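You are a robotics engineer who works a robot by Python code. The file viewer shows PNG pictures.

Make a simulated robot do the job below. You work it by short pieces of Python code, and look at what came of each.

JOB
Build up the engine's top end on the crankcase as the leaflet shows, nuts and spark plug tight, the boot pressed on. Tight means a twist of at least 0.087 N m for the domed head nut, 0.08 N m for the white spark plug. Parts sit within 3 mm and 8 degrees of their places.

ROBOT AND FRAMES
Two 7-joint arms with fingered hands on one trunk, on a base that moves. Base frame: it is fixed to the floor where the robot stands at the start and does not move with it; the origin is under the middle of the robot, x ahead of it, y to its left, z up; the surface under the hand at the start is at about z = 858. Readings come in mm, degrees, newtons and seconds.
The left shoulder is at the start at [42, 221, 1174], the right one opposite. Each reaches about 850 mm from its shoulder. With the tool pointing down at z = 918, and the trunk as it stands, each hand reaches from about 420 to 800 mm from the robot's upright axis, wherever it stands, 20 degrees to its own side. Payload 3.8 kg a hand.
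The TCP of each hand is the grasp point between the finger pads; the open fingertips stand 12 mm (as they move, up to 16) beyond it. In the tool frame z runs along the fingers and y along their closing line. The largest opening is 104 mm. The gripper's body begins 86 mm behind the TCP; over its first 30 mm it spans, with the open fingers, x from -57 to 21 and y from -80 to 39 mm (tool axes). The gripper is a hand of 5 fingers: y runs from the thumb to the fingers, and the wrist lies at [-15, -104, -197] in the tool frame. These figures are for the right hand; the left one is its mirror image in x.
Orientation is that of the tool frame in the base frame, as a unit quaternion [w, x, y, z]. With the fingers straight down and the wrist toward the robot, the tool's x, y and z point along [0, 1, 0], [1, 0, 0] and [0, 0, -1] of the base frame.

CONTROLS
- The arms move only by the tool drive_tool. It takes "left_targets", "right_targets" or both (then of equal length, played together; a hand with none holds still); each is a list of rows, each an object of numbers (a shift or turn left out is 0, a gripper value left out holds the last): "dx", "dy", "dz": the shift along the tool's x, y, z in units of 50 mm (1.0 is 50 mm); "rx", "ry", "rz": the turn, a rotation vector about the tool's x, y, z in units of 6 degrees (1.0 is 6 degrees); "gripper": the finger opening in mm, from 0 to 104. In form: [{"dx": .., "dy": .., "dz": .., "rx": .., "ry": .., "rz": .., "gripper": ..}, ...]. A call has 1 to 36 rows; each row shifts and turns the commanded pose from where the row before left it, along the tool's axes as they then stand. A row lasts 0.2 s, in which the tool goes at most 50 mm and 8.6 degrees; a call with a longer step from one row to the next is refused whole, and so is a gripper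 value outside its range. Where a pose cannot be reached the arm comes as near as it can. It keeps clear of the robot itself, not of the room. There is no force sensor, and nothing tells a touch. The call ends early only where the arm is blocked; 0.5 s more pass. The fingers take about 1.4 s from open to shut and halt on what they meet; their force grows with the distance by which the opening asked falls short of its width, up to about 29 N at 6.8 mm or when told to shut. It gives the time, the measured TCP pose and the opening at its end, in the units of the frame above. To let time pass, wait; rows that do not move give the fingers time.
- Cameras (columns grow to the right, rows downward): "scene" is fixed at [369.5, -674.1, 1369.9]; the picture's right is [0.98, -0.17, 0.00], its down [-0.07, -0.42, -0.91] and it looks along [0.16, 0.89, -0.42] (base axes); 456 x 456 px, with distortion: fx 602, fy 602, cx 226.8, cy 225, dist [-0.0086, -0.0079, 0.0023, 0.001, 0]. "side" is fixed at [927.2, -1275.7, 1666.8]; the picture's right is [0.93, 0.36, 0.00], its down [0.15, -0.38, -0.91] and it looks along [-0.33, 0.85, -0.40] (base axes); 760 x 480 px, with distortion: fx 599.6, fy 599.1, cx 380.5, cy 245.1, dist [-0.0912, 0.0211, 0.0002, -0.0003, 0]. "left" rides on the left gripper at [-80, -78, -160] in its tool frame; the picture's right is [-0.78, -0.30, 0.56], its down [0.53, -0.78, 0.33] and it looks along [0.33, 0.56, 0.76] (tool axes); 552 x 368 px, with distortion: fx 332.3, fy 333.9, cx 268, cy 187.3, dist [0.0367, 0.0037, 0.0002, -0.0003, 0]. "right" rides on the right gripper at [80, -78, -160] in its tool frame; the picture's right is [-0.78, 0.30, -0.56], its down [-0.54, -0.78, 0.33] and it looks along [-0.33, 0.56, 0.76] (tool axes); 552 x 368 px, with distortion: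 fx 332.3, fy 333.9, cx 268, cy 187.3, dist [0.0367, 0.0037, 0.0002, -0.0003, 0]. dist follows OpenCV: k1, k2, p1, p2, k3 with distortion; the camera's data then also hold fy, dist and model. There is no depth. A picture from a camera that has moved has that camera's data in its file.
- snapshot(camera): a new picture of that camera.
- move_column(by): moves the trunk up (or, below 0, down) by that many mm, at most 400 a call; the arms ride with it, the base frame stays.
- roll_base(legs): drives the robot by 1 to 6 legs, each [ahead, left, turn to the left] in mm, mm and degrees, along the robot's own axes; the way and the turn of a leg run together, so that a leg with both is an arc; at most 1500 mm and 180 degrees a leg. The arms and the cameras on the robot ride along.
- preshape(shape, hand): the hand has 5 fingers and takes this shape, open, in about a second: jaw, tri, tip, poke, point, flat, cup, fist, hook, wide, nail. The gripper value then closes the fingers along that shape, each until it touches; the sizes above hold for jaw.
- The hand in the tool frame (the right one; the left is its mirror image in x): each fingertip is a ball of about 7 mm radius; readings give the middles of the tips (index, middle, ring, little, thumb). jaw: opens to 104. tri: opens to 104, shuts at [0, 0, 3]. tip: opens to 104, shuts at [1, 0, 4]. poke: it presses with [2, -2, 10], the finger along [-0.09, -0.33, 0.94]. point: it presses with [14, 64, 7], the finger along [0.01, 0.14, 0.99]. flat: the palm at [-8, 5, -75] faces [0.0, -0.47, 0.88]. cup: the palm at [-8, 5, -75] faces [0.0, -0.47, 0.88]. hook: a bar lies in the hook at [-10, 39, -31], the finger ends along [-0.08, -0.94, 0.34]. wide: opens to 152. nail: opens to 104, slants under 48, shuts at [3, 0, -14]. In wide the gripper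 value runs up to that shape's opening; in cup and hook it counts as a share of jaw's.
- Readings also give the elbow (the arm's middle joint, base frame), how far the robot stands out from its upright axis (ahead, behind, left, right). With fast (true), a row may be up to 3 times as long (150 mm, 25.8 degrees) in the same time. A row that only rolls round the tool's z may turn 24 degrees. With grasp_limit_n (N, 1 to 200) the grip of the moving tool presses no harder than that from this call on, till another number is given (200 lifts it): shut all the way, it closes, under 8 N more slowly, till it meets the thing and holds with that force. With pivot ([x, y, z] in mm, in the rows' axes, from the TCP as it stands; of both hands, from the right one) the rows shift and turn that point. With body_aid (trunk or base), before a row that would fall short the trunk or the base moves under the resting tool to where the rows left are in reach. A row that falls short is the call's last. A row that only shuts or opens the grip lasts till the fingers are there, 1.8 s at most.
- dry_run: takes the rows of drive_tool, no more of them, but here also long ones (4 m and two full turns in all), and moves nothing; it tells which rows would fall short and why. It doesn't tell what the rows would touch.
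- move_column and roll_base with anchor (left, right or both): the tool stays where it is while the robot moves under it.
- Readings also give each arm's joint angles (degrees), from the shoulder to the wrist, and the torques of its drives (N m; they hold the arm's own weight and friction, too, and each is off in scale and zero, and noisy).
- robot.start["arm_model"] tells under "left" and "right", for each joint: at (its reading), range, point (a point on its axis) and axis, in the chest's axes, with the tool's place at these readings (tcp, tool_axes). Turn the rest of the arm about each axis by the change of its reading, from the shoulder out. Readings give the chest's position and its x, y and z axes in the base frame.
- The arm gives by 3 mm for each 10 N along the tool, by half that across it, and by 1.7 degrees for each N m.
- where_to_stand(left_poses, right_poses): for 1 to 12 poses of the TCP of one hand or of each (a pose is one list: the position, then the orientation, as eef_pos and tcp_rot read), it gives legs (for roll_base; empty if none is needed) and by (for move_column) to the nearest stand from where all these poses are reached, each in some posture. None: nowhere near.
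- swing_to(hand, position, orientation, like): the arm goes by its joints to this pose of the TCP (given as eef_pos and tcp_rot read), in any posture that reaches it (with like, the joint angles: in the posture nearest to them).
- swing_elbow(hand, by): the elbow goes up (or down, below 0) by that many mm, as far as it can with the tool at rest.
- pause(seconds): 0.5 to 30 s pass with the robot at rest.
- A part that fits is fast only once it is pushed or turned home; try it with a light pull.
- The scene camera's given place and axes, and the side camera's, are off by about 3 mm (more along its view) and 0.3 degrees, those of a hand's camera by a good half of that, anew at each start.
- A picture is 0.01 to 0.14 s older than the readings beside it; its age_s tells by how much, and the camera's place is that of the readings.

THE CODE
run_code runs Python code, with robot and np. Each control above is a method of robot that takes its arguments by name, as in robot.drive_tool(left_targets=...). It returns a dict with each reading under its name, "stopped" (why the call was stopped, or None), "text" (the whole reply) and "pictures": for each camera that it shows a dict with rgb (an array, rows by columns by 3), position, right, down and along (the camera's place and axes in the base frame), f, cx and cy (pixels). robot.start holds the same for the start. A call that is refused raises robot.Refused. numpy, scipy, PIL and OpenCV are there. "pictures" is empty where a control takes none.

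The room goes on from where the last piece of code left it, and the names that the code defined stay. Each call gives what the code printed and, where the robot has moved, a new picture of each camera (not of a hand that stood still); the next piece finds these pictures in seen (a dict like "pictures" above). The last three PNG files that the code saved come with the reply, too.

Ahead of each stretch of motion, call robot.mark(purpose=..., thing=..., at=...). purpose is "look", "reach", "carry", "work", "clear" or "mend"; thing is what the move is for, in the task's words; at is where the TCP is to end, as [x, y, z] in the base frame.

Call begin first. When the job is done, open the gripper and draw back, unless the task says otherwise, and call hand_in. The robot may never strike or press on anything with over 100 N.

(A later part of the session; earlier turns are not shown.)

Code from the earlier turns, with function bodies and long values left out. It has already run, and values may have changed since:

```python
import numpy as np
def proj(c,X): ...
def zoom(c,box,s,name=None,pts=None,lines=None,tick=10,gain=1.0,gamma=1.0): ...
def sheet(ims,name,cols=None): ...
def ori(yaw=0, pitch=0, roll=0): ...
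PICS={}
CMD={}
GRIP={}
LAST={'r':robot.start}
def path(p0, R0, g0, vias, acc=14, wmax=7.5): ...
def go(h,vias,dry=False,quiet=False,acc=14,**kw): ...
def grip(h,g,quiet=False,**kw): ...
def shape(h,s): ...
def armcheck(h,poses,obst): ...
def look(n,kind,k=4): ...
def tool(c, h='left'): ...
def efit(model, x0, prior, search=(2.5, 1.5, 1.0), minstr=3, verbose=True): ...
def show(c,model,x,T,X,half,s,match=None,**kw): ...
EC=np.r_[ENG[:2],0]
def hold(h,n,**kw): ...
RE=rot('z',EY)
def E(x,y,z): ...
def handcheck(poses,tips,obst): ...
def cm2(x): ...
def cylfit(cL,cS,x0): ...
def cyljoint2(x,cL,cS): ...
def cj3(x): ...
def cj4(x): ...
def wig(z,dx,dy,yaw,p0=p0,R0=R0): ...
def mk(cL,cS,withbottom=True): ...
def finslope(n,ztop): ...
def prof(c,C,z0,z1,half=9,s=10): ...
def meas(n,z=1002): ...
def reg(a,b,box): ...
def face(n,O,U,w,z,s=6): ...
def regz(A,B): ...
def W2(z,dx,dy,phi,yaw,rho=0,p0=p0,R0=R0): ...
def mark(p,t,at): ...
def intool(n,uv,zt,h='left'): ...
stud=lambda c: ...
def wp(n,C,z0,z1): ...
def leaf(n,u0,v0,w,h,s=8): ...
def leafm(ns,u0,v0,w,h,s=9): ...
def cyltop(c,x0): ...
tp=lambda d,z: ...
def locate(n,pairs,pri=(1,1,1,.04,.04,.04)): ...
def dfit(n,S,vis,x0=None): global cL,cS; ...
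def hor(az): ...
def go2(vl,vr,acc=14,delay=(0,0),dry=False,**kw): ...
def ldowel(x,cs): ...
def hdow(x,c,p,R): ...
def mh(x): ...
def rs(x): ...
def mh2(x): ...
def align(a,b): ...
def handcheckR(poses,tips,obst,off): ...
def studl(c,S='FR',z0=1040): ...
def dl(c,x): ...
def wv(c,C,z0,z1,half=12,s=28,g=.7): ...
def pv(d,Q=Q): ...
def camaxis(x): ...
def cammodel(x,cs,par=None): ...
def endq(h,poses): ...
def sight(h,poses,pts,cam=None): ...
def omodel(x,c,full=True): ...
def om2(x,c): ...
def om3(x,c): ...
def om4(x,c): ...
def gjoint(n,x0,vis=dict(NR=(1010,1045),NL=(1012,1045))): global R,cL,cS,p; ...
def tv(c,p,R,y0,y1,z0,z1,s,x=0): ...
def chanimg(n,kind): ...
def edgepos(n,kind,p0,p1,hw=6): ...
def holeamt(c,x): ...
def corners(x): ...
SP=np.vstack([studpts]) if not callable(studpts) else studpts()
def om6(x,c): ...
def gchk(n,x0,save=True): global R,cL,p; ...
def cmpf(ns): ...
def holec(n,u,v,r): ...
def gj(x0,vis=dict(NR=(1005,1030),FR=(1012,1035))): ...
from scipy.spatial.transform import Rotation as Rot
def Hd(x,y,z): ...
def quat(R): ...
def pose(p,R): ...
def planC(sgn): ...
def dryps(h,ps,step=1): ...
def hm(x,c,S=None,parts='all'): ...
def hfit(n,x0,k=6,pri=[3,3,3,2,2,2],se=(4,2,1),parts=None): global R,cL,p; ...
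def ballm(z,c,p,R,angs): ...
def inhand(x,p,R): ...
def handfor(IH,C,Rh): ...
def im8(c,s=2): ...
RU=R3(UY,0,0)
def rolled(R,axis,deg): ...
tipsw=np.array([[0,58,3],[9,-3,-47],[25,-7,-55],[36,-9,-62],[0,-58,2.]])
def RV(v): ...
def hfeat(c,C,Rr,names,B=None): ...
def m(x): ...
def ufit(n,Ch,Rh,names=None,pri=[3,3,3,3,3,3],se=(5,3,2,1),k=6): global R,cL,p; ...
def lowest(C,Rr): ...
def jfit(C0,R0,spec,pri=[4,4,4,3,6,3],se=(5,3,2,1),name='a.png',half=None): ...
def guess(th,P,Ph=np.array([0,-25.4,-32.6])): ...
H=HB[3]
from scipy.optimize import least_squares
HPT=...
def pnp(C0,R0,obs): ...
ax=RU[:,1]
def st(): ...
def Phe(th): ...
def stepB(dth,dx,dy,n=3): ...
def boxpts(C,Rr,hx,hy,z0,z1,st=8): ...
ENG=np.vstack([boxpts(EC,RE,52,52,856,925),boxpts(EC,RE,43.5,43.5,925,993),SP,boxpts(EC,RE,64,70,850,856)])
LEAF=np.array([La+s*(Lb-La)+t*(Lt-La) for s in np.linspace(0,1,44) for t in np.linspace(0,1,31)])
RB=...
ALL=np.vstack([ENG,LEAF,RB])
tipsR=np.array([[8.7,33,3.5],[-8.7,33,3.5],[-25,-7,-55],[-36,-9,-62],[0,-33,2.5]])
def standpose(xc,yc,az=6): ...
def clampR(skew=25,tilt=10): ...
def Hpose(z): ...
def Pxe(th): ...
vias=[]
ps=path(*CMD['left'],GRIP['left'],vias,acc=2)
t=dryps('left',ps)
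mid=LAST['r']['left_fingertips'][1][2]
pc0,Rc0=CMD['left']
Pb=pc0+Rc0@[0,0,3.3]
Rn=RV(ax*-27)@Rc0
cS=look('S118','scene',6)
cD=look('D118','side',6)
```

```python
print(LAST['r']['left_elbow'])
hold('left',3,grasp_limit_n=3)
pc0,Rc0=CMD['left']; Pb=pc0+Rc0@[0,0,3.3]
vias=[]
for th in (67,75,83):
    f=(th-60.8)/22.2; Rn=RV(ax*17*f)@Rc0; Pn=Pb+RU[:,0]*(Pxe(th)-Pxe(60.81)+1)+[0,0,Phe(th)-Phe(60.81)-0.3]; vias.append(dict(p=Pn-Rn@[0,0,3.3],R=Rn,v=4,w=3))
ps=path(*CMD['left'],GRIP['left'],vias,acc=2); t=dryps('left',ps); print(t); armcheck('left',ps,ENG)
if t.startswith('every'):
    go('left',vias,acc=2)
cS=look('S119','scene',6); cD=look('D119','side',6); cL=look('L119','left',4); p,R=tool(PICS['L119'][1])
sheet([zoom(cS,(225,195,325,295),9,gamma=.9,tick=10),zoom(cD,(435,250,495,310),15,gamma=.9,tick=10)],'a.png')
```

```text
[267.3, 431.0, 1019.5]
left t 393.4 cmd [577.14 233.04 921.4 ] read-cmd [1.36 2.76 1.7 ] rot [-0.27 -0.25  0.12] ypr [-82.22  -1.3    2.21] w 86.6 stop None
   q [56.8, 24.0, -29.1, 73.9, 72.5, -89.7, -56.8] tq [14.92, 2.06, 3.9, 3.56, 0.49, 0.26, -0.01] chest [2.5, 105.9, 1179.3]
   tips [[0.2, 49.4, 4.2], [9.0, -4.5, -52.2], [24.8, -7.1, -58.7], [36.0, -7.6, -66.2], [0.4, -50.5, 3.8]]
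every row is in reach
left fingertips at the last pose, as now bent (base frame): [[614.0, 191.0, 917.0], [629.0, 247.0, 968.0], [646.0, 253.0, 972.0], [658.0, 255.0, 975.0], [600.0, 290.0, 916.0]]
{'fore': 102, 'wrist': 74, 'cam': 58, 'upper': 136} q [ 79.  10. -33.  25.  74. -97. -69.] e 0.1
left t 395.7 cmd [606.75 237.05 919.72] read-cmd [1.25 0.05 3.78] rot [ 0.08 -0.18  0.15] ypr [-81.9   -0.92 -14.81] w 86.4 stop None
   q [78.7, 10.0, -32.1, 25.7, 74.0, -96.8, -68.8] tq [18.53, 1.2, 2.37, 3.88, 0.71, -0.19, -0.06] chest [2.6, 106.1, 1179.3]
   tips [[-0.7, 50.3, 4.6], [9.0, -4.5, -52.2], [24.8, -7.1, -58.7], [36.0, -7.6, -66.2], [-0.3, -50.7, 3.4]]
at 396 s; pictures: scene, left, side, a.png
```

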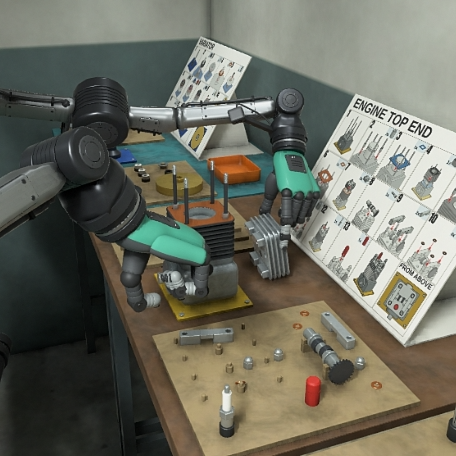

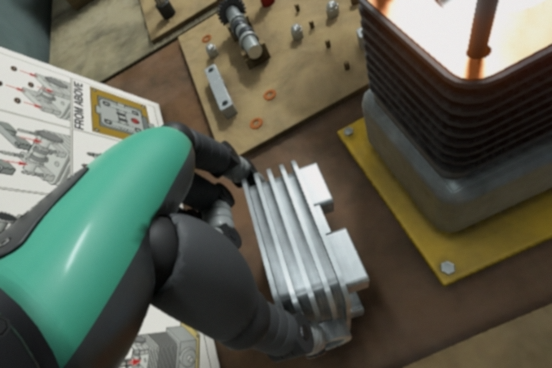

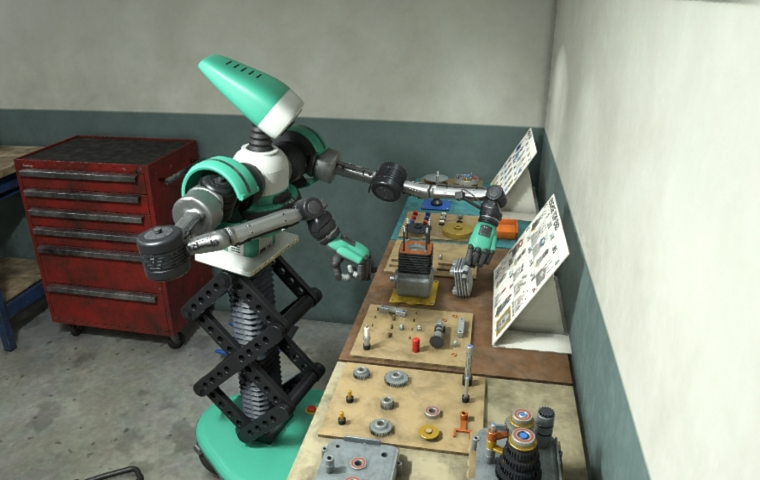

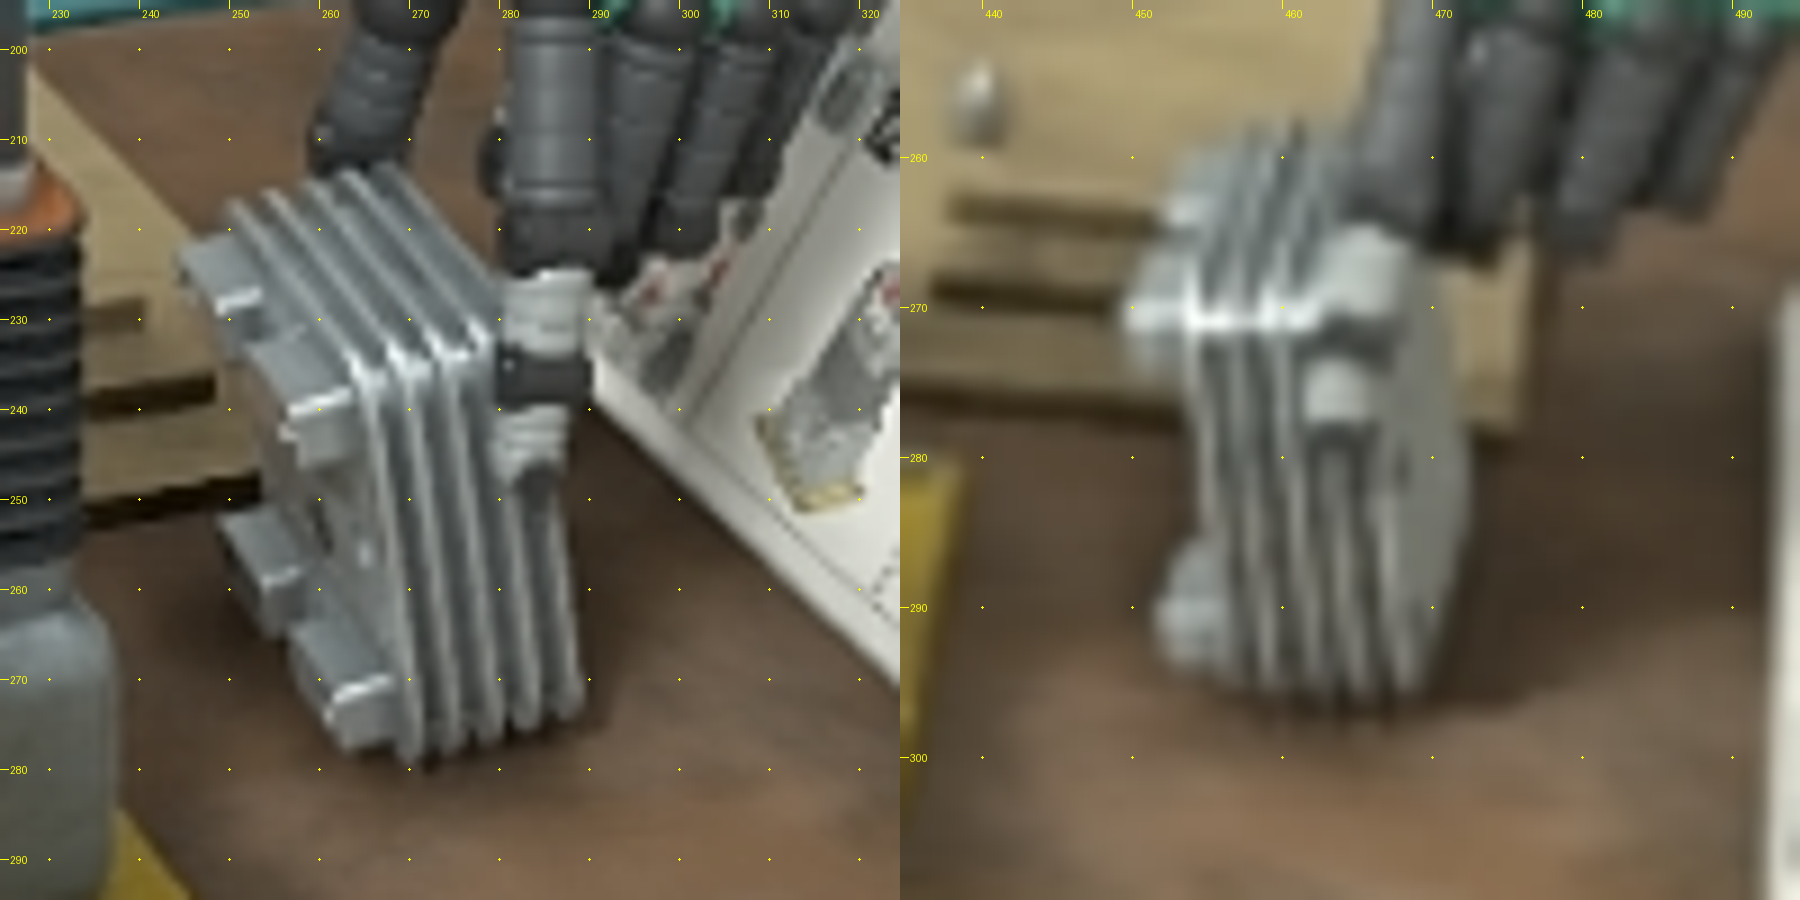

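```python
mark('clear','head',[480,395,1060])
grip('left',104)
pc0,Rc0=CMD['left']
vias=[dict(p=pc0+[0,0,14],R=RV(ax*-3)@Rc0,v=5),dict(p=pc0+[-3,4,62],R=RV(ax*-12)@Rc0,v=16),dict(p=np.array([560,350,1040.]),R=ori(-80,10,0),v=35),dict(p=np.array([480,398,1062.]),R=ori(-79,20,0),v=35)]
ps=path(*CMD['left'],GRIP['left'],vias,acc=8); t=dryps('left',ps); print(t); armcheck('left',ps,ENG); print(handcheck(ps,tipsw,ENG))
if t.startswith('every'):
    go('left',vias,acc=8)
cS=look('S120','scene',12); cD=look('D120','side',12); cL=look('L120','left',6); p,R=tool(PICS['L120'][1])
sheet([zoom(cS,(225,195,325,295),9,gamma=.9,tick=10),zoom(cD,(435,250,495,310),15,gamma=.9,tick=10)],'a.png')
```

```text
left t 397.8 cmd [606.75 237.05 919.72] read-cmd [1.75 1.85 2.28] rot [ 0.08 -0.18  0.15] ypr [-81.9   -0.92 -14.81] w 103.3 stop None
   q [78.9, 9.8, -32.1, 24.9, 73.9, -96.6, -69.4] tq [18.79, 0.44, 2.42, 3.76, 0.77, 0.01, -0.06] chest [2.7, 106.0, 1179.3]
   tips [[0.4, 58.1, 3.4], [9.3, -3.3, -47.0], [25.0, -7.0, -55.5], [35.9, -7.6, -62.2], [0.1, -58.7, 2.3]]
every row is in reach
left fingertips at the last pose, as now bent (base frame): [[492.0, 346.0, 1079.0], [486.0, 422.0, 1105.0], [501.0, 430.0, 1111.0], [511.0, 436.0, 1118.0], [471.0, 454.0, 1040.0]]
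{'fore': 104, 'wrist': 118, 'cam': 86, 'upper': 142} q [  43.   44.    3.   89.  101. -104.  -53.] e 0.1
(np.float64(77.9), 8, 2, array([512., 216., 993.]))
left t 401.5 cmd [ 480.  398. 1062.] read-cmd [0.5 1.7 0.9] rot [-0.22 -0.28  0.11] ypr [-78.97 -20.27   0.24] w 103.3 stop None
   q [43.1, 47.9, -0.7, 89.1, 104.9, -100.4, -54.5] tq [12.08, 6.11, 4.18, 2.6, 0.83, 0.44, 0.01] chest [2.5, 106.0, 1179.5]
   tips [[0.4, 58.1, 3.4], [9.3, -3.3, -47.0], [25.0, -7.0, -55.5], [35.9, -7.6, -62.2], [0.1, -58.7, 2.3]]
at 401 s; pictures: scene, left, side, a.png
```

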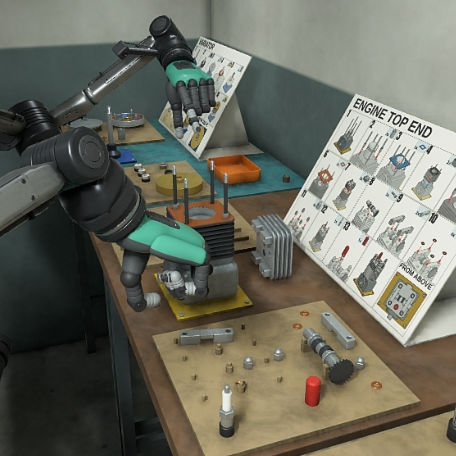

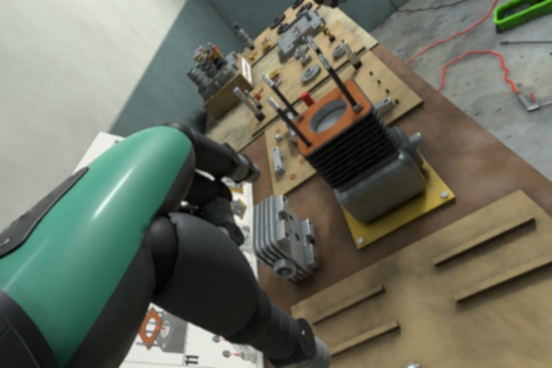

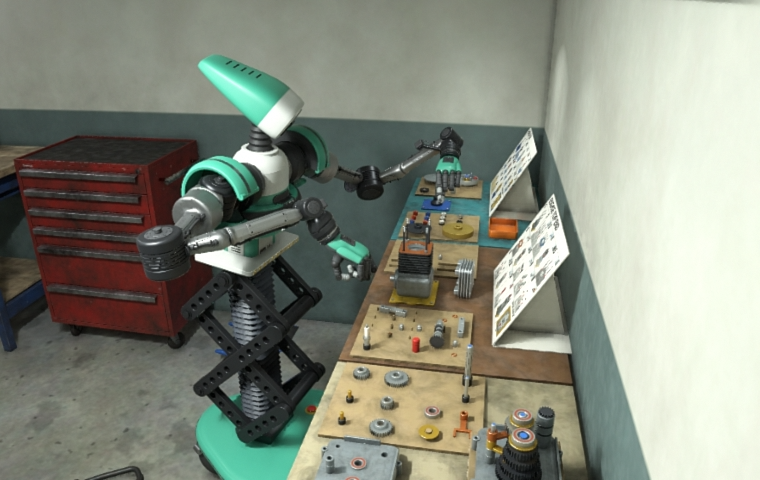

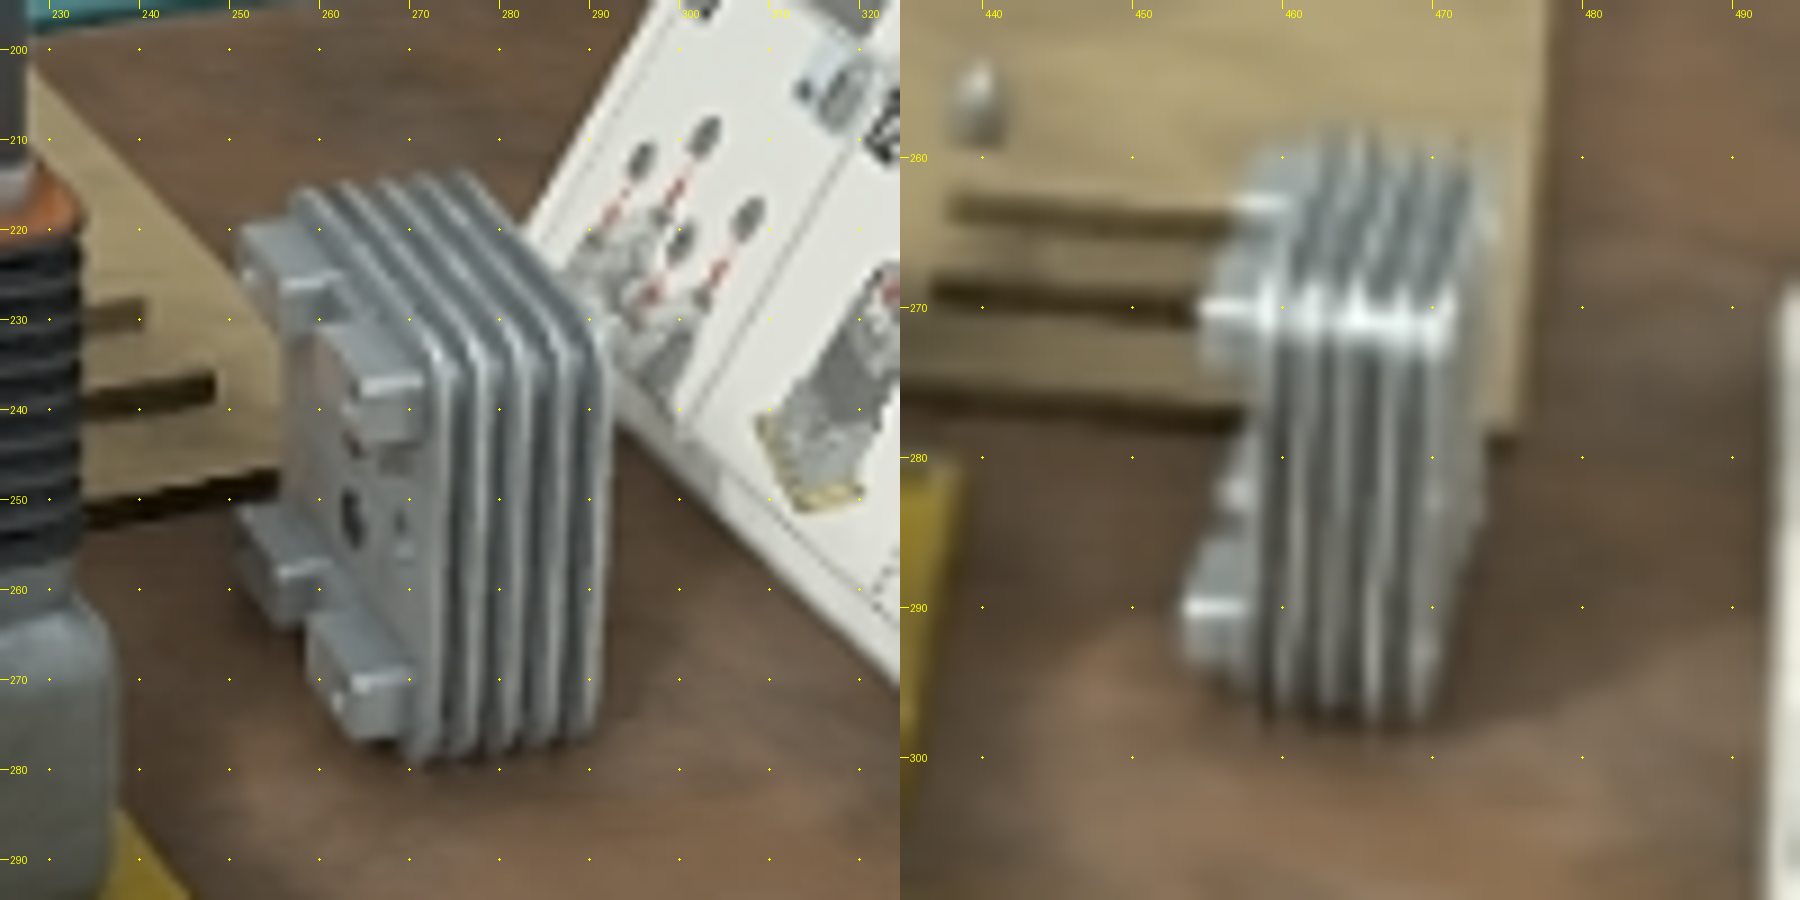

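```python
Cs0,Rs0=standpose(607,238,6.5)
spec=[(cS,[((-H,-30),(-H,30),-46.3,10),((-30,-H),(30,-H),-46.3,8),((-30,-H),(30,-H),-12,6),((12,38.3),(34,38.3),0,4),((-34,38.3),(-12,38.3),0,4)]),(cL,['tFR','tFL','tVL',((-30,-H),(30,-H),-12,8),((-34,38.3),(-12,38.3),0,5),((12,38.3),(34,38.3),0,5)])]
C1,R1=pnp(Cs0,Rs0,[(cS,(-38,-38.3,0),(264,237.5)),(cS,(-38,38.3,0),(262.5,276.3)),(cS,(38,-38.3,0),(251.3,219.8)),(cS,'tVL',(263.5,252.2)),(cD,(-38,-38.3,0),(454.5,270)),(cD,(-38,38.3,0),(453.6,293.7))])
Cs,Rs=jfit(C1,R1,spec,pri=[2,2,2,1,1,2],se=(3,2,1)); print(Cs,Rs,lowest(Cs,Rs))
def clampR(skew,tilt,mid):
    z=np.array([np.cos(np.radians(skew)),np.sin(np.radians(skew)),0]); y=np.array([0,0,-1.]); x_=np.cross(y,z); M=RV([0,-tilt,0])@np.c_[x_,y,z]
    return np.array(mid,float)-M@[0,0,3],M
tC,MC=clampR(21,3,[-11.5,5.5,-29.15]); print('index,middle,thumb',tC+MC@[8.7,21,3.5],tC+MC@[-8.7,21,3.5],tC+MC@[0,-21,2.5])
Pt,Rt=Cs+Rs@tC,Rs@MC
ps=[(Pt-Rt[:,2]*d,Rt,50) for d in (80,60,40,20,0)]
print(Pt.round(),'wrist',(Pt+Rt@[-15,-104,-197]).round(),[handcheckR(ps,tipsR,O,np.zeros(3)) for O in (ENG,LEAF,RB)])
tipsC=np.array([[8.7,21,3.5],[-8.7,21,3.5],[-25,-5,-66],[-36,-6,-70],[0,-21,2.5]])
for zt in (1111,1090,1070):
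    print(zt,handcheckR([(E(0,0,zt)+RE@tC,RE@MC,0)],tipsC,SP,np.zeros(3)),handcheckR([(E(0,0,zt)+RE@tC,RE@MC,0)],tipsC,boxpts(EC,RE,43.5,43.5,985,992,3),np.zeros(3)))
```

```text
pnp res [-0.3 -0.3  0.2  1.1  0.  -0.7 -0.1 -0.1  0.4 -0.3 -0.1  0.3]
fit [582.26 238.66 890.23   0.83  -0.53   1.22] sd [0.18 0.4  0.31 0.56 0.22 0.41] rms 0.26
[582.26 238.66 890.23] [[-0.09  0.01 -1.  ]
 [ 1.    0.01 -0.09]
 [ 0.01 -1.   -0.01]] [[598.4 200.3 844.9]
 [632.5 203.3 845.4]
 [591.2 279.9 845.5]
 [625.4 283.  845.9]]
index,middle,thumb [ -6.82  -2.44 -49.93] [-13.05  13.8  -50.26] [-13.07   5.32  -8.2 ]
[613. 227. 886.] wrist [536.  25. 940.] [(np.float64(38.0), 4, 15, array([535., 139., 925.])), (np.float64(36.1), 4, 3, array([710., 206., 868.])), (np.float64(12.4), 0, 18, array([650.,  54., 874.]))]
1111 (np.float64(5.5), 0, 0, array([ 450.,  144., 1035.])) (np.float64(30.8), 0, 3, array([432., 172., 992.]))
1090 (np.float64(5.5), 0, 0, array([ 450.,  144., 1014.])) (np.float64(9.8), 0, 3, array([432., 172., 992.]))
1070 (np.float64(8.4), 0, 1, array([ 450.,  144., 1005.])) (np.float64(-7.8), 0, 4, array([432., 172., 992.]))
at 401 s; pictures: a.png
```

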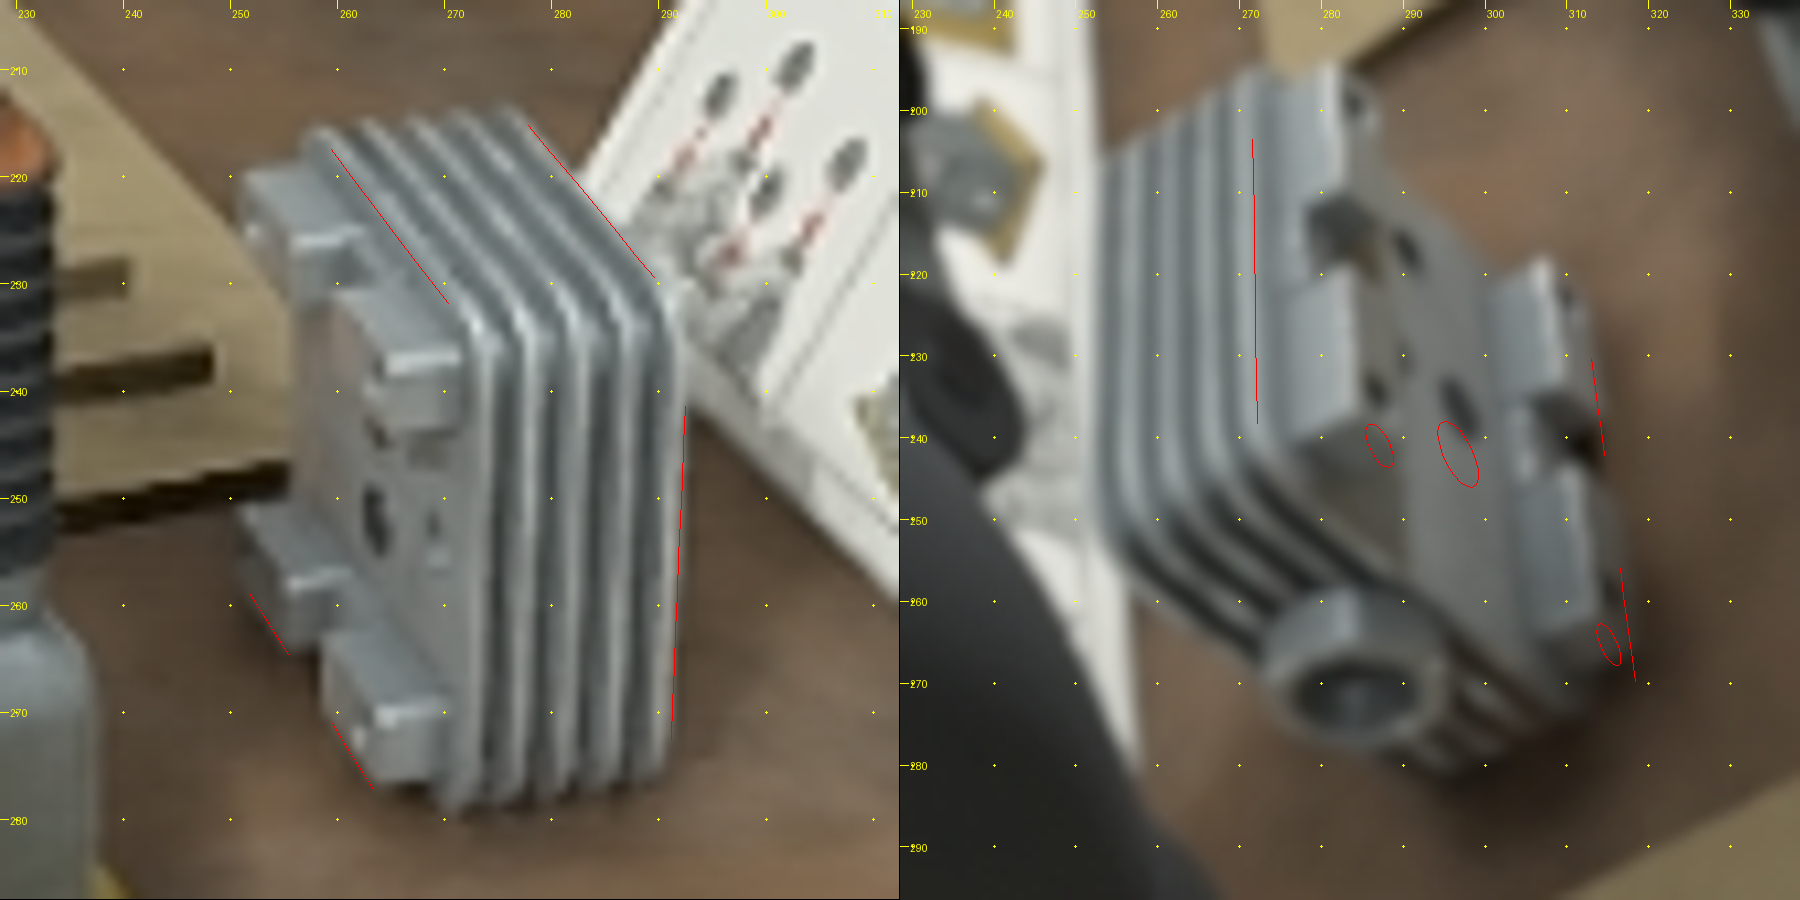

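```python
obs=[(cL,'tFR',(285.8,234.3)),(cL,'tNR',(283.8,199.2)),(cL,'tVL',(296.6,236.2)),(cL,'tP',(290.3,217)),(cS,(-38,-38.3,0),(264,237.5)),(cS,(-38,38.3,0),(262.5,276.3)),(cS,(38,-38.3,0),(251.3,219.8)),(cS,'tVL',(263.5,252.2)),(cD,(-38,-38.3,0),(454.5,270)),(cD,(-38,38.3,0),(453.6,293.7))]
def f(x):
    C,Rr=standpose(x[0],x[1],x[2]); C=C+[0,0,x[3]]; return np.concatenate([np.array(proj(c,C+Rr@np.array(HPT[k] if isinstance(k,str) else k,float)))-uv for c,k,uv in obs]+[[x[3]]])
s=least_squares(f,[607,238,6.5,0]); print(s.x,s.fun.round(1))
Cs,Rs=standpose(*s.x[:3])
tC,MC=clampR(23,3,[-11.5,5.5,-29.15])
Pt,Rt=Cs+Rs@tC,Rs@MC
OFFR=np.array([-1,1,-0.5])
pre=Pt-Rt[:,2]*56
vias=[dict(p=np.array([470,-20,1010.]),R=None,v=40),dict(p=Pt-Rt[:,2]*130+[0,0,22]-OFFR,R=Rt,g=56,v=40),dict(p=pre-OFFR,v=18)]
from scipy.spatial.transform import Slerp
def sl(Ra,Rb,f): return Slerp([0,1],Rot.from_matrix([Ra,Rb]))(f).as_matrix()
vias[0]['R']=sl(CMD['right'][1],Rt,.45); vias[0]['g']=80
ps=path(*CMD['right'],104,vias); print(len(ps))
print([handcheckR(ps,tipsR*[1,1.3,1],O,np.zeros(3)) for O in (ENG,LEAF,RB)]); armcheck('right',ps,ALL); print(dryps('right',ps))
armcheck('right',ps+[(Pt,Rt,56)],RB)
```

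```text
[608.79 235.52   4.98  -0.1 ] [ 0.3  0.4  0.3 -0.1 -0.4 -0.2  0.4  0.   0.5 -0.4  0.7  1.1 -0.1 -1.1  0.  -0.3 -0.3 -0.4 -0.8  0.2 -0.1]
16
[(np.float64(34.6), 14, 13, array([535., 139., 925.])), (np.float64(51.4), 15, 4, array([727., 169., 886.])), (np.float64(22.6), 15, 18, array([650.,  54., 874.]))]
{'fore': 35, 'wrist': 30, 'cam': 91, 'upper': 152} q [  57.   23.  -60.   69.  -75.   26. -161.] e 0.1
every row is in reach
right fingertips at the last pose, as now bent (base frame): [[636.0, 163.0, 921.0], [621.0, 126.0, 924.0], [620.0, 111.0, 911.0], [621.0, 100.0, 903.0], [603.0, 157.0, 922.0]]
{'fore': 35, 'wrist': 30, 'cam': 139, 'upper': 138} q [  57.   16.  -63.   65.  -78.   22. -160.] e 0.1
at 401 s; pictures: scene, side
```

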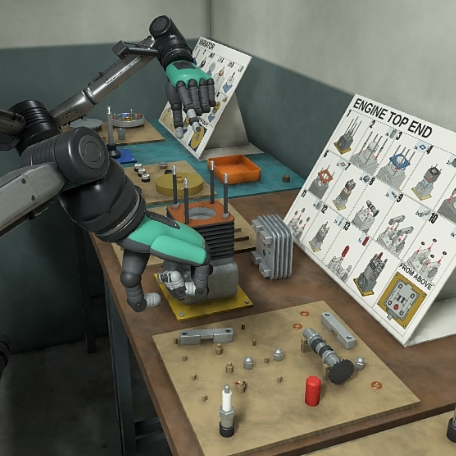

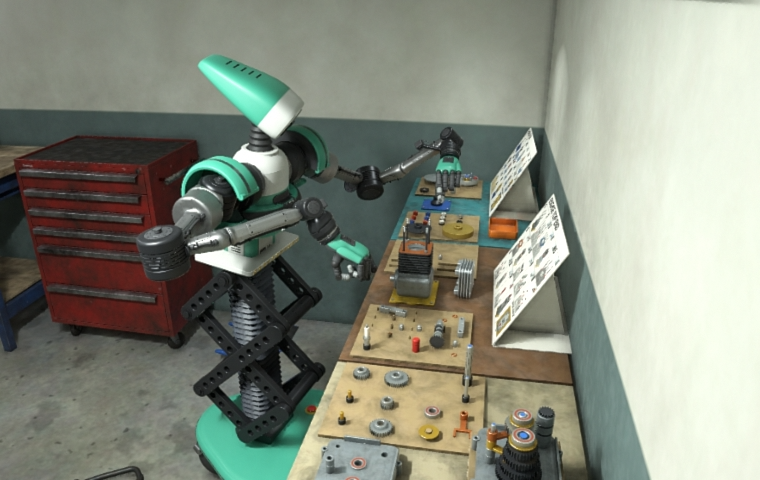

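```python
mark('reach','head',Pt)
shape('right','tri')
go('right',vias)
cR=look('R121','right',8); pr,Rr_=tool(PICS['R121'][1],'right'); cS=look('S121','scene',6); print(LAST['r']['right_elbow'])
C1,R1=jfit(Cs,Rs,[(cR,['tNR','tNL','tP','tVL','tVR'])],pri=[2,2,2,1,1,1],se=(5,3,2,1))
print('TCP in head',R1.T@(pr-C1),'want',tC-MC[:,2]*56,'rot err',np.degrees(Rot.from_matrix((R1@MC).T@Rr_).as_rotvec()))
```

```text
right t 402.4 cmd [402.95 -89.97 995.  ] read-cmd [ 1.45  1.77 -0.8 ] rot [0.13 0.19 0.2 ] ypr [19.95  0.13  0.19] w 96.6 stop None
   q [73.3, 80.7, -62.8, 139.6, -112.6, 66.7, -138.3] tq [6.27, 1.14, 5.09, -0.83, -0.39, -0.63, -0.09] chest [2.5, 106.1, 1179.5]
   tips [[8.1, 56.5, 2.9], [-9.1, 54.2, 5.3], [-25.0, -6.9, -55.1], [-36.4, -7.3, -61.7], [0.9, -57.8, 2.3]]
right t 406.3 cmd [618.32 169.28 913.55] read-cmd [-0.32  2.22 -1.75] rot [-0.09  0.29  0.1 ] ypr [ 8.07  0.3  66.95] w 56.0 stop None
   q [55.9, 22.3, -57.8, 68.7, -76.9, 27.7, -160.5] tq [15.01, -1.06, 4.57, 4.15, 0.35, -0.76, -0.09] chest [2.6, 106.1, 1179.5]
   tips [[8.0, 35.3, 4.3], [-8.9, 34.8, 4.0], [-25.0, -6.9, -55.1], [-36.6, -7.6, -62.7], [-0.4, -36.4, 3.8]]
[262.9, -204.3, 1005.7]
fit [579.63 233.29 893.92  -4.98  -3.91   2.88] sd [0.22 1.12 1.09 0.88 0.15 0.23] rms 0.26
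TCP in head [-68.53  -9.98 -32.03] want [-65.74 -17.55 -31.99] rot err [-1.39  5.33  4.28]
at 406 s; pictures: scene, right, side, a.png
```

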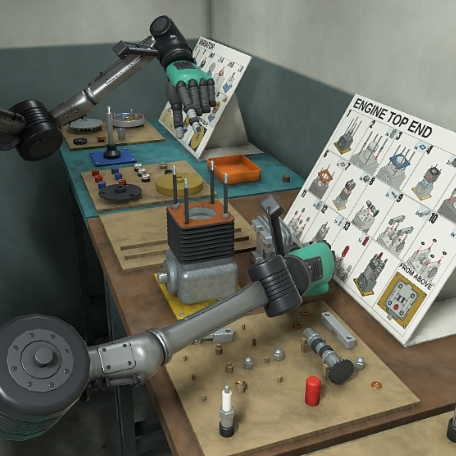

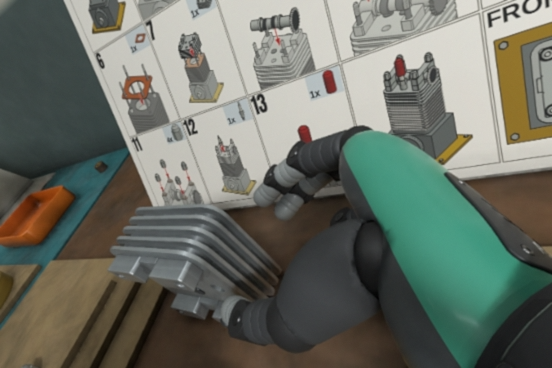

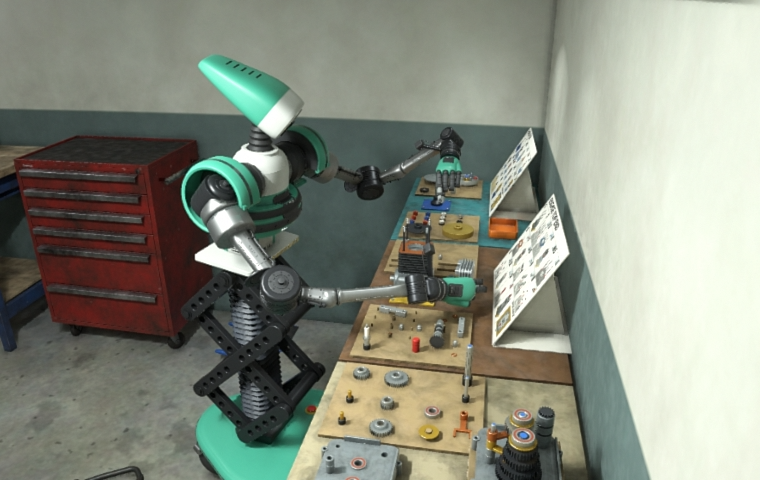

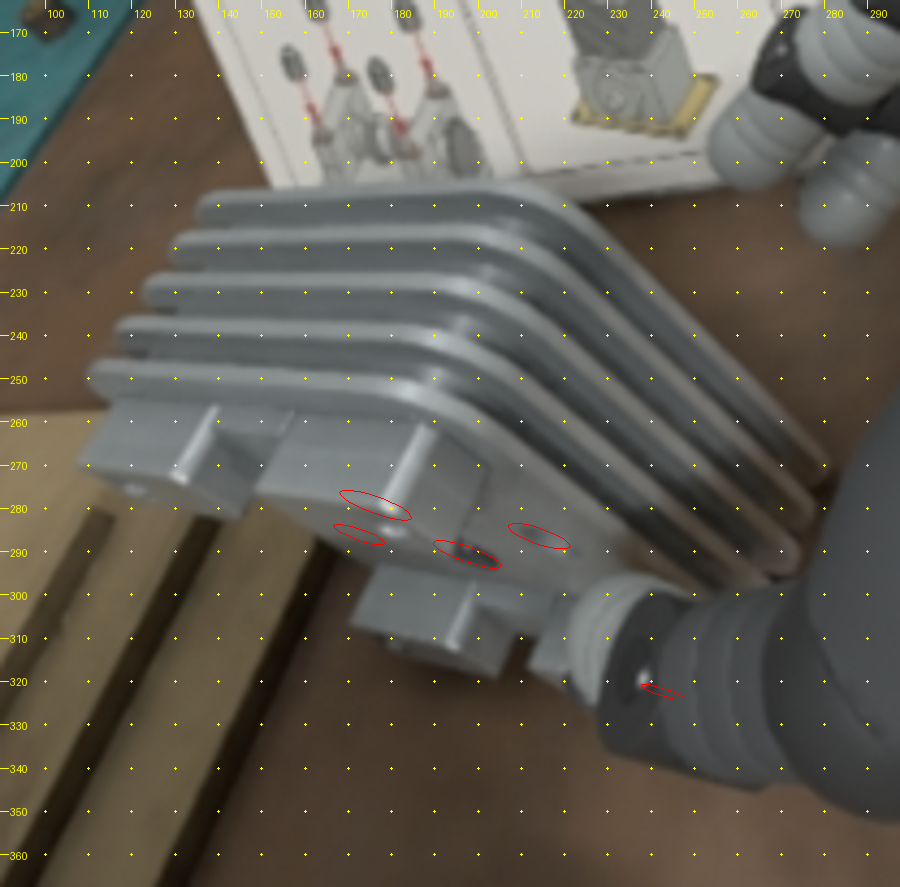

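```python
RCN=[((-38,-38.3,0),(179.5,281)),((38,-38.3,0),(107.5,270)),((8.2,-38.3,0),(130,273)),((-8.2,-38.3,0),(148,275)),((8.2,23.6,0),(193,311.5)),((38,23.6,0),(170.5,306.5)),((8.2,38.3,0),(204,319)),((-38,-38.3,-12),(188,261))]
C1,R1=pnp(Cs,Rs,[(cR,k,uv) for k,uv in RCN]+[(cR,'tP',(214,286.5))])
RF=[((-30,-H),(30,-H),-46.3,14),((-H,-28),(-H,30),-46.3,14),((-30,-H),(30,-H),-12,12),((12,38.3),(34,38.3),0,6),((12,-23.6),(34,-23.6),0,6),((38,-38.3),(38,-25),0,4)]
m=lambda x:hfeat(cR,x[:3],RV(x[3:6])@Rs,RF)
x,T=efit(m,[*Cs,0,0,0],[3,3,3,.5,.5,1.5],search=(4,2,1)); C2=x[:3]; R2=RV(x[3:6])@Rs
for C_,R_ in [(C1,R1),(C2,R2),(Cs,Rs)]:
    print(C_,'TCP in head',R_.T@(pr-C_),'want',tC-MC[:,2]*56,'rot err',np.degrees(Rot.from_matrix((R_@MC).T@Rr_).as_rotvec()))
show(cR,m,x,T,C2+R2@[0,0,-25],100,4.5,gamma=.85).save('a.png')
```

```text
pnp res [-1.1 -1.  -0.   0.1  1.9  0.5 -0.9  0.6  0.1 -0.2 -2.1 -0.6  1.  -0.3  0.1 -0.3  1.   1.1]
fit [581.02 235.09 893.59  -0.11  -0.05   0.7 ] sd [0.09 0.28 0.2  0.26 0.07 0.19] rms 0.12
[581.92 241.68 888.73] TCP in head [-74.24 -23.11 -30.48] want [-65.74 -17.55 -31.99] rot err [-0.75  0.05  0.6 ]
[581.02 235.09 893.59] TCP in head [-67.66 -18.38 -32.21] want [-65.74 -17.55 -31.99] rot err [-0.62 -0.03  0.52]
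[579.75 232.99 895.5 ] TCP in head [-65.23 -16.63 -34.46] want [-65.74 -17.55 -31.99] rot err [ 0.   -0.15  0.22]
at 406 s; pictures: a.png
```

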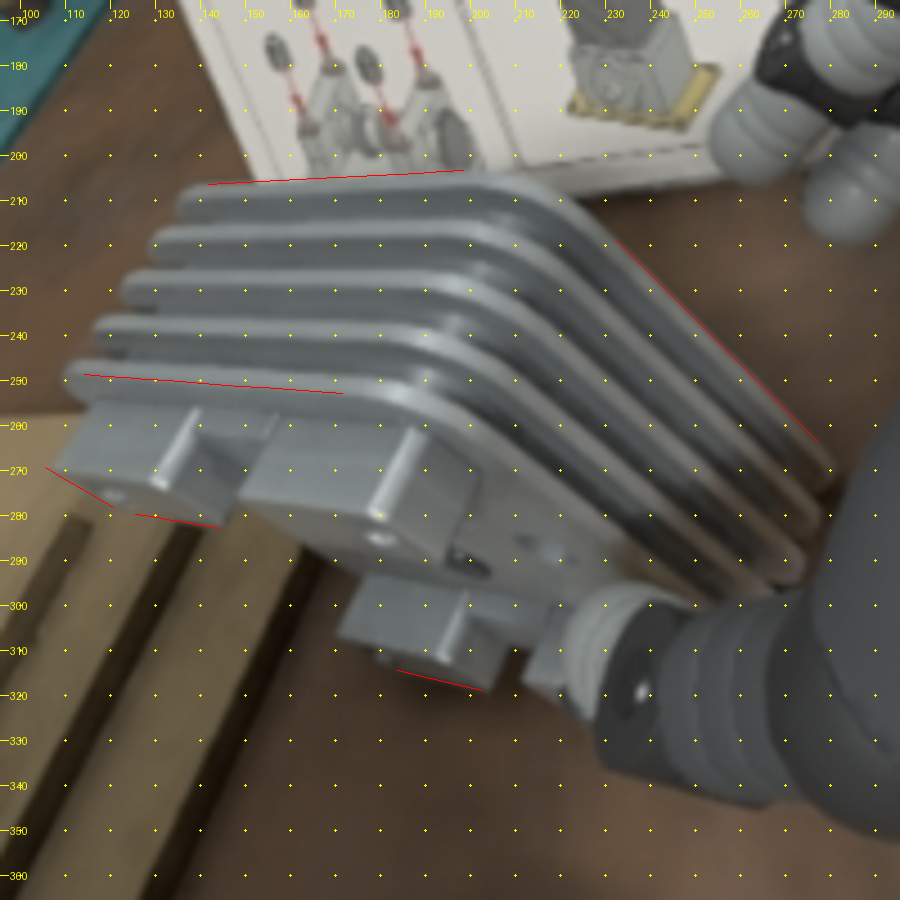

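```python
d=R2@(tC-R2.T@(pr-C2))*1.0; d=d-0.25*(C2-Cs); print(d)
go('right',[dict(p=CMD['right'][0]+d,v=14)],acc=7)
grip('right',10,grasp_limit_n=200)
hold('right',7)
def rfit(n,C0,R0,pri=[2,2,2,2,2,2],se=(4,2,1),F=None,k=6):
    global cR,pr,Rr_
    cR=look('R'+n,'right',k); pr,Rr_=tool(PICS['R'+n][1],'right'); F=F or RF
    m=lambda x:hfeat(cR,x[:3],RV(x[3:6])@R0,F)
    x,T=efit(m,[*C0,0,0,0],pri,search=se); C=x[:3]; Rr=RV(x[3:6])@R0
    print('TCP in head',Rr.T@(pr-C),'rot vs nominal (head axes)',np.degrees(Rot.from_matrix(Rr.T@Rr_@MC.T).as_rotvec()).round(2))
    print('tips in head',((np.array(LAST['r']['right_fingertips'])[[0,1,4]]@Rr_.T+pr-C)@Rr).round(1).tolist())
    show(cR,m,x,T,C+Rr@[-5,0,-25],120,3.8,gamma=.85).save('a.png'); return C,Rr
C2,R2=rfit('122',C2,R2,pri=[2,2,2,.5,.5,1])
```

```text
[ -8.47  52.28 -22.34]
right t 407.9 cmd [609.85 221.55 891.21] read-cmd [-0.55  2.35 -0.81] rot [-0.19  0.17  0.12] ypr [ 8.09  0.2  66.83] w 56.0 stop None
   q [56.1, 15.8, -61.7, 64.5, -79.2, 22.7, -159.4] tq [14.47, -3.27, 4.66, 3.72, 0.44, -0.61, -0.17] chest [2.6, 106.0, 1180.3]
   tips [[8.0, 35.3, 4.3], [-8.9, 34.8, 4.0], [-25.0, -6.9, -55.1], [-36.6, -7.6, -62.7], [-0.4, -36.4, 3.8]]
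right t 409.5 cmd [609.85 221.55 891.21] read-cmd [-0.25  3.35 -0.91] rot [-0.19  0.17  0.12] ypr [ 8.09  0.2  66.83] w 24.2 stop None
   q [56.1, 15.7, -61.7, 64.4, -79.2, 22.7, -159.5] tq [14.21, -2.54, 4.74, 3.61, 0.41, -0.75, -0.17] chest [2.6, 106.3, 1180.3]
   tips [[8.8, 21.2, 4.3], [-9.5, 20.7, 3.7], [-25.2, -6.9, -60.9], [-35.7, -6.7, -67.4], [0.3, -21.9, 3.0]]
right t 411.0 cmd [609.85 221.55 891.21] read-cmd [-0.25  3.35 -0.91] rot [-0.04  0.25  0.17] ypr [ 8.14  0.25 66.99] w 23.8 stop None
   q [56.1, 15.7, -61.6, 64.4, -79.1, 22.7, -159.7] tq [14.49, -1.8, 4.28, 3.26, 0.21, -0.7, -0.16] chest [2.6, 106.2, 1180.3]
   tips [[8.1, 20.7, 4.1], [-9.5, 20.7, 3.7], [-25.1, -3.6, -66.5], [-37.7, -5.4, -70.9], [0.3, -21.9, 3.0]]
fit [582.51 237.77 892.86   0.83  -0.85   1.33] sd [0.15 0.21 0.28 0.37 0.1  0.27] rms 0.20
TCP in head [-18.37   2.16 -25.55] rot vs nominal (head axes) [1.03 2.03 0.66]
tips in head [[-11.0, -3.2, -46.2], [-18.4, 12.7, -46.1], [-15.9, 2.7, -3.6]]
at 411 s; pictures: scene, right, side, a.png
```

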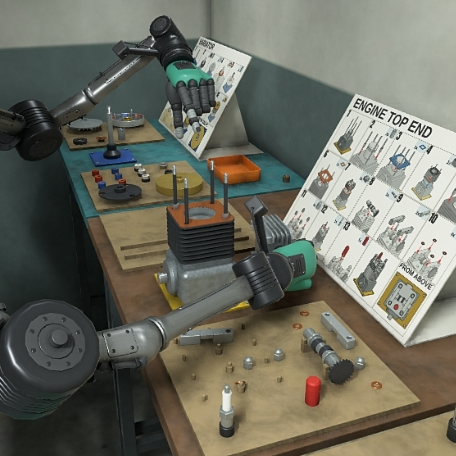

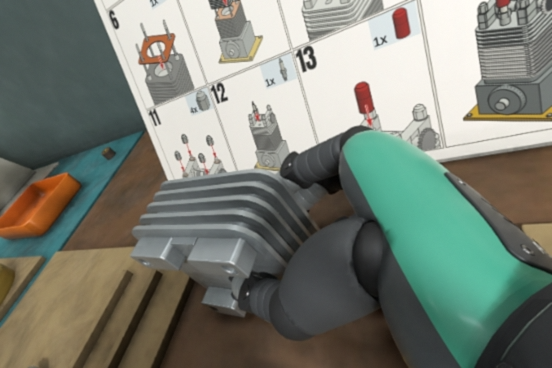

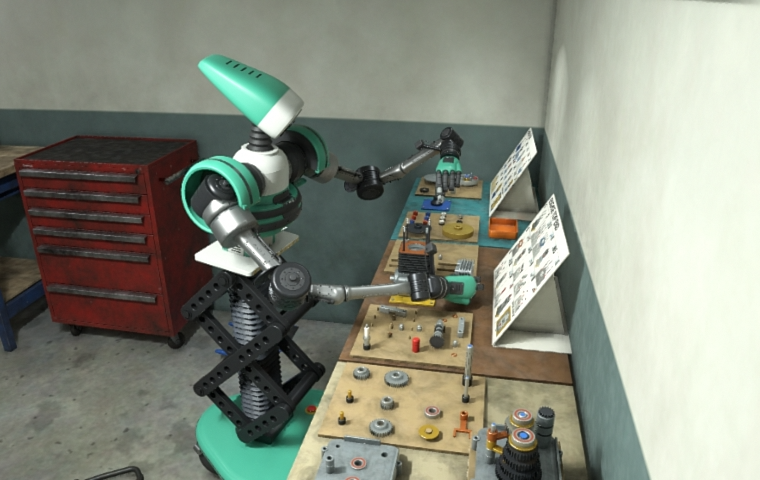

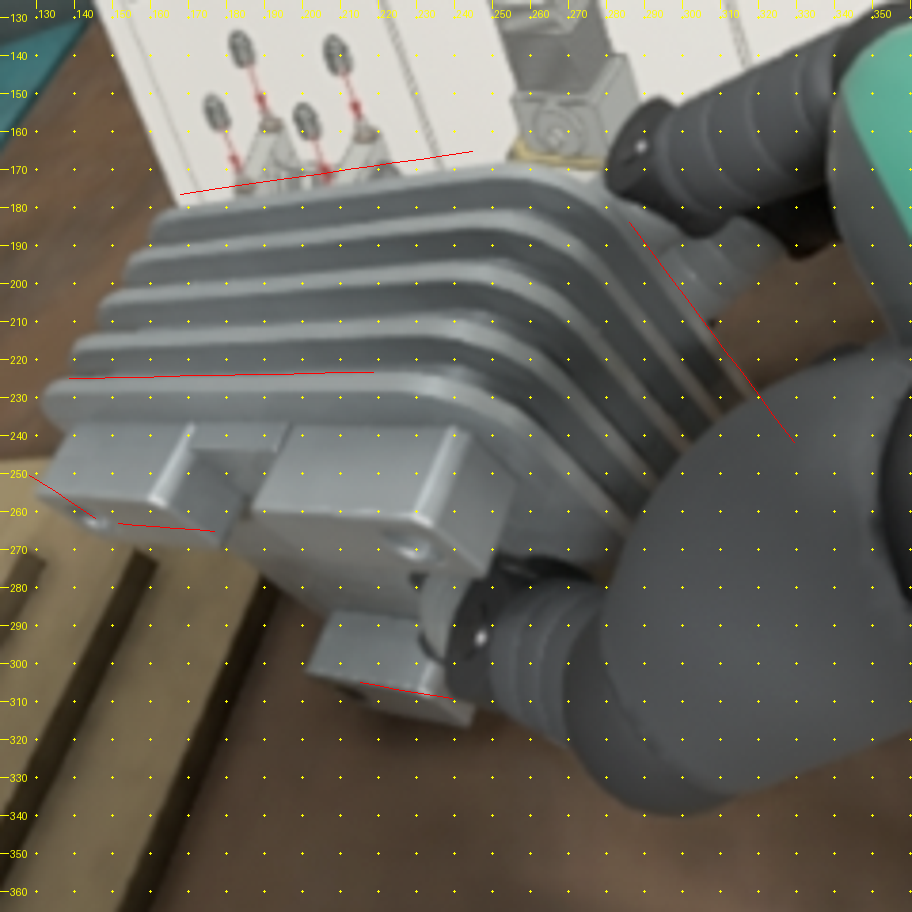

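```python
RCN=[((-38,-38.3,0),(231,261)),((38,-38.3,0),(130,255)),((8.2,-38.3,0),(161,257.5)),((-8.2,-38.3,0),(187,258.5)),((38,23.6,0),(201,302)),((8.2,38.3,0),(244,316.5)),((-38,-38.3,-12),(239,238)),((8.2,-23.6,0),(178,270))]
C1,R1=pnp(Cs,Rs,[(cR,k,uv) for k,uv in RCN]+[(cR,(0,-45.2,-46.3),(196,176.3))][:0])
RF=[((-30,-H),(30,-H),-46.3,14),((-H,-28),(-H,5),-46.3,10),((-30,-H),(30,-H),-12,12),((12,38.3),(34,38.3),0,6),((12,-23.6),(30,-23.6),0,6),((38,-37),(38,-25),0,4),((38,25),(38,37),0,4),((-34,-38.3),(-12,-38.3),0,6)]
def rfit2(C0,R0,pri=[2,2,2,2,2,2],se=(3,2,1),F=None):
    F=F or RF; m=lambda x:hfeat(cR,x[:3],RV(x[3:6])@R0,F)
    x,T=efit(m,[*C0,0,0,0],pri,search=se); C=x[:3]; Rr=RV(x[3:6])@R0
    print('TCP in head',Rr.T@(pr-C),'rot vs nominal (head axes)',np.degrees(Rot.from_matrix(Rr.T@Rr_@MC.T).as_rotvec()).round(2))
    print('tips in head',((np.array(LAST['r']['right_fingertips'])[[0,1,4]]@Rr_.T+pr-C)@Rr).round(1).tolist())
    show(cR,m,x,T,C+Rr@[-5,0,-25],120,3.8,gamma=.85).save('a.png'); return C,Rr
C2,R2=rfit2(Cs+[-1.5,2.5,-1],Rs,pri=[3,3,3,.5,.5,1],se=(4,2,1))
```

```text
pnp res [-1.2  0.4 -0.6  0.2  1.7 -0.3 -3.   0.  -2.2 -0.5  0.6  0.   1.  -0.8  3.7  0.9]
fit [578.67 235.95 894.05  -0.78   0.13   0.65] sd [0.08 0.15 0.13 0.26 0.07 0.19] rms 0.16
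TCP in head [-16.24   3.23 -30.03] rot vs nominal (head axes) [-0.12  0.66 -0.74]
tips in head [[-8.5, -2.8, -50.4], [-15.6, 13.4, -50.7], [-14.2, 4.1, -8.0]]
at 411 s; pictures: a.png
```

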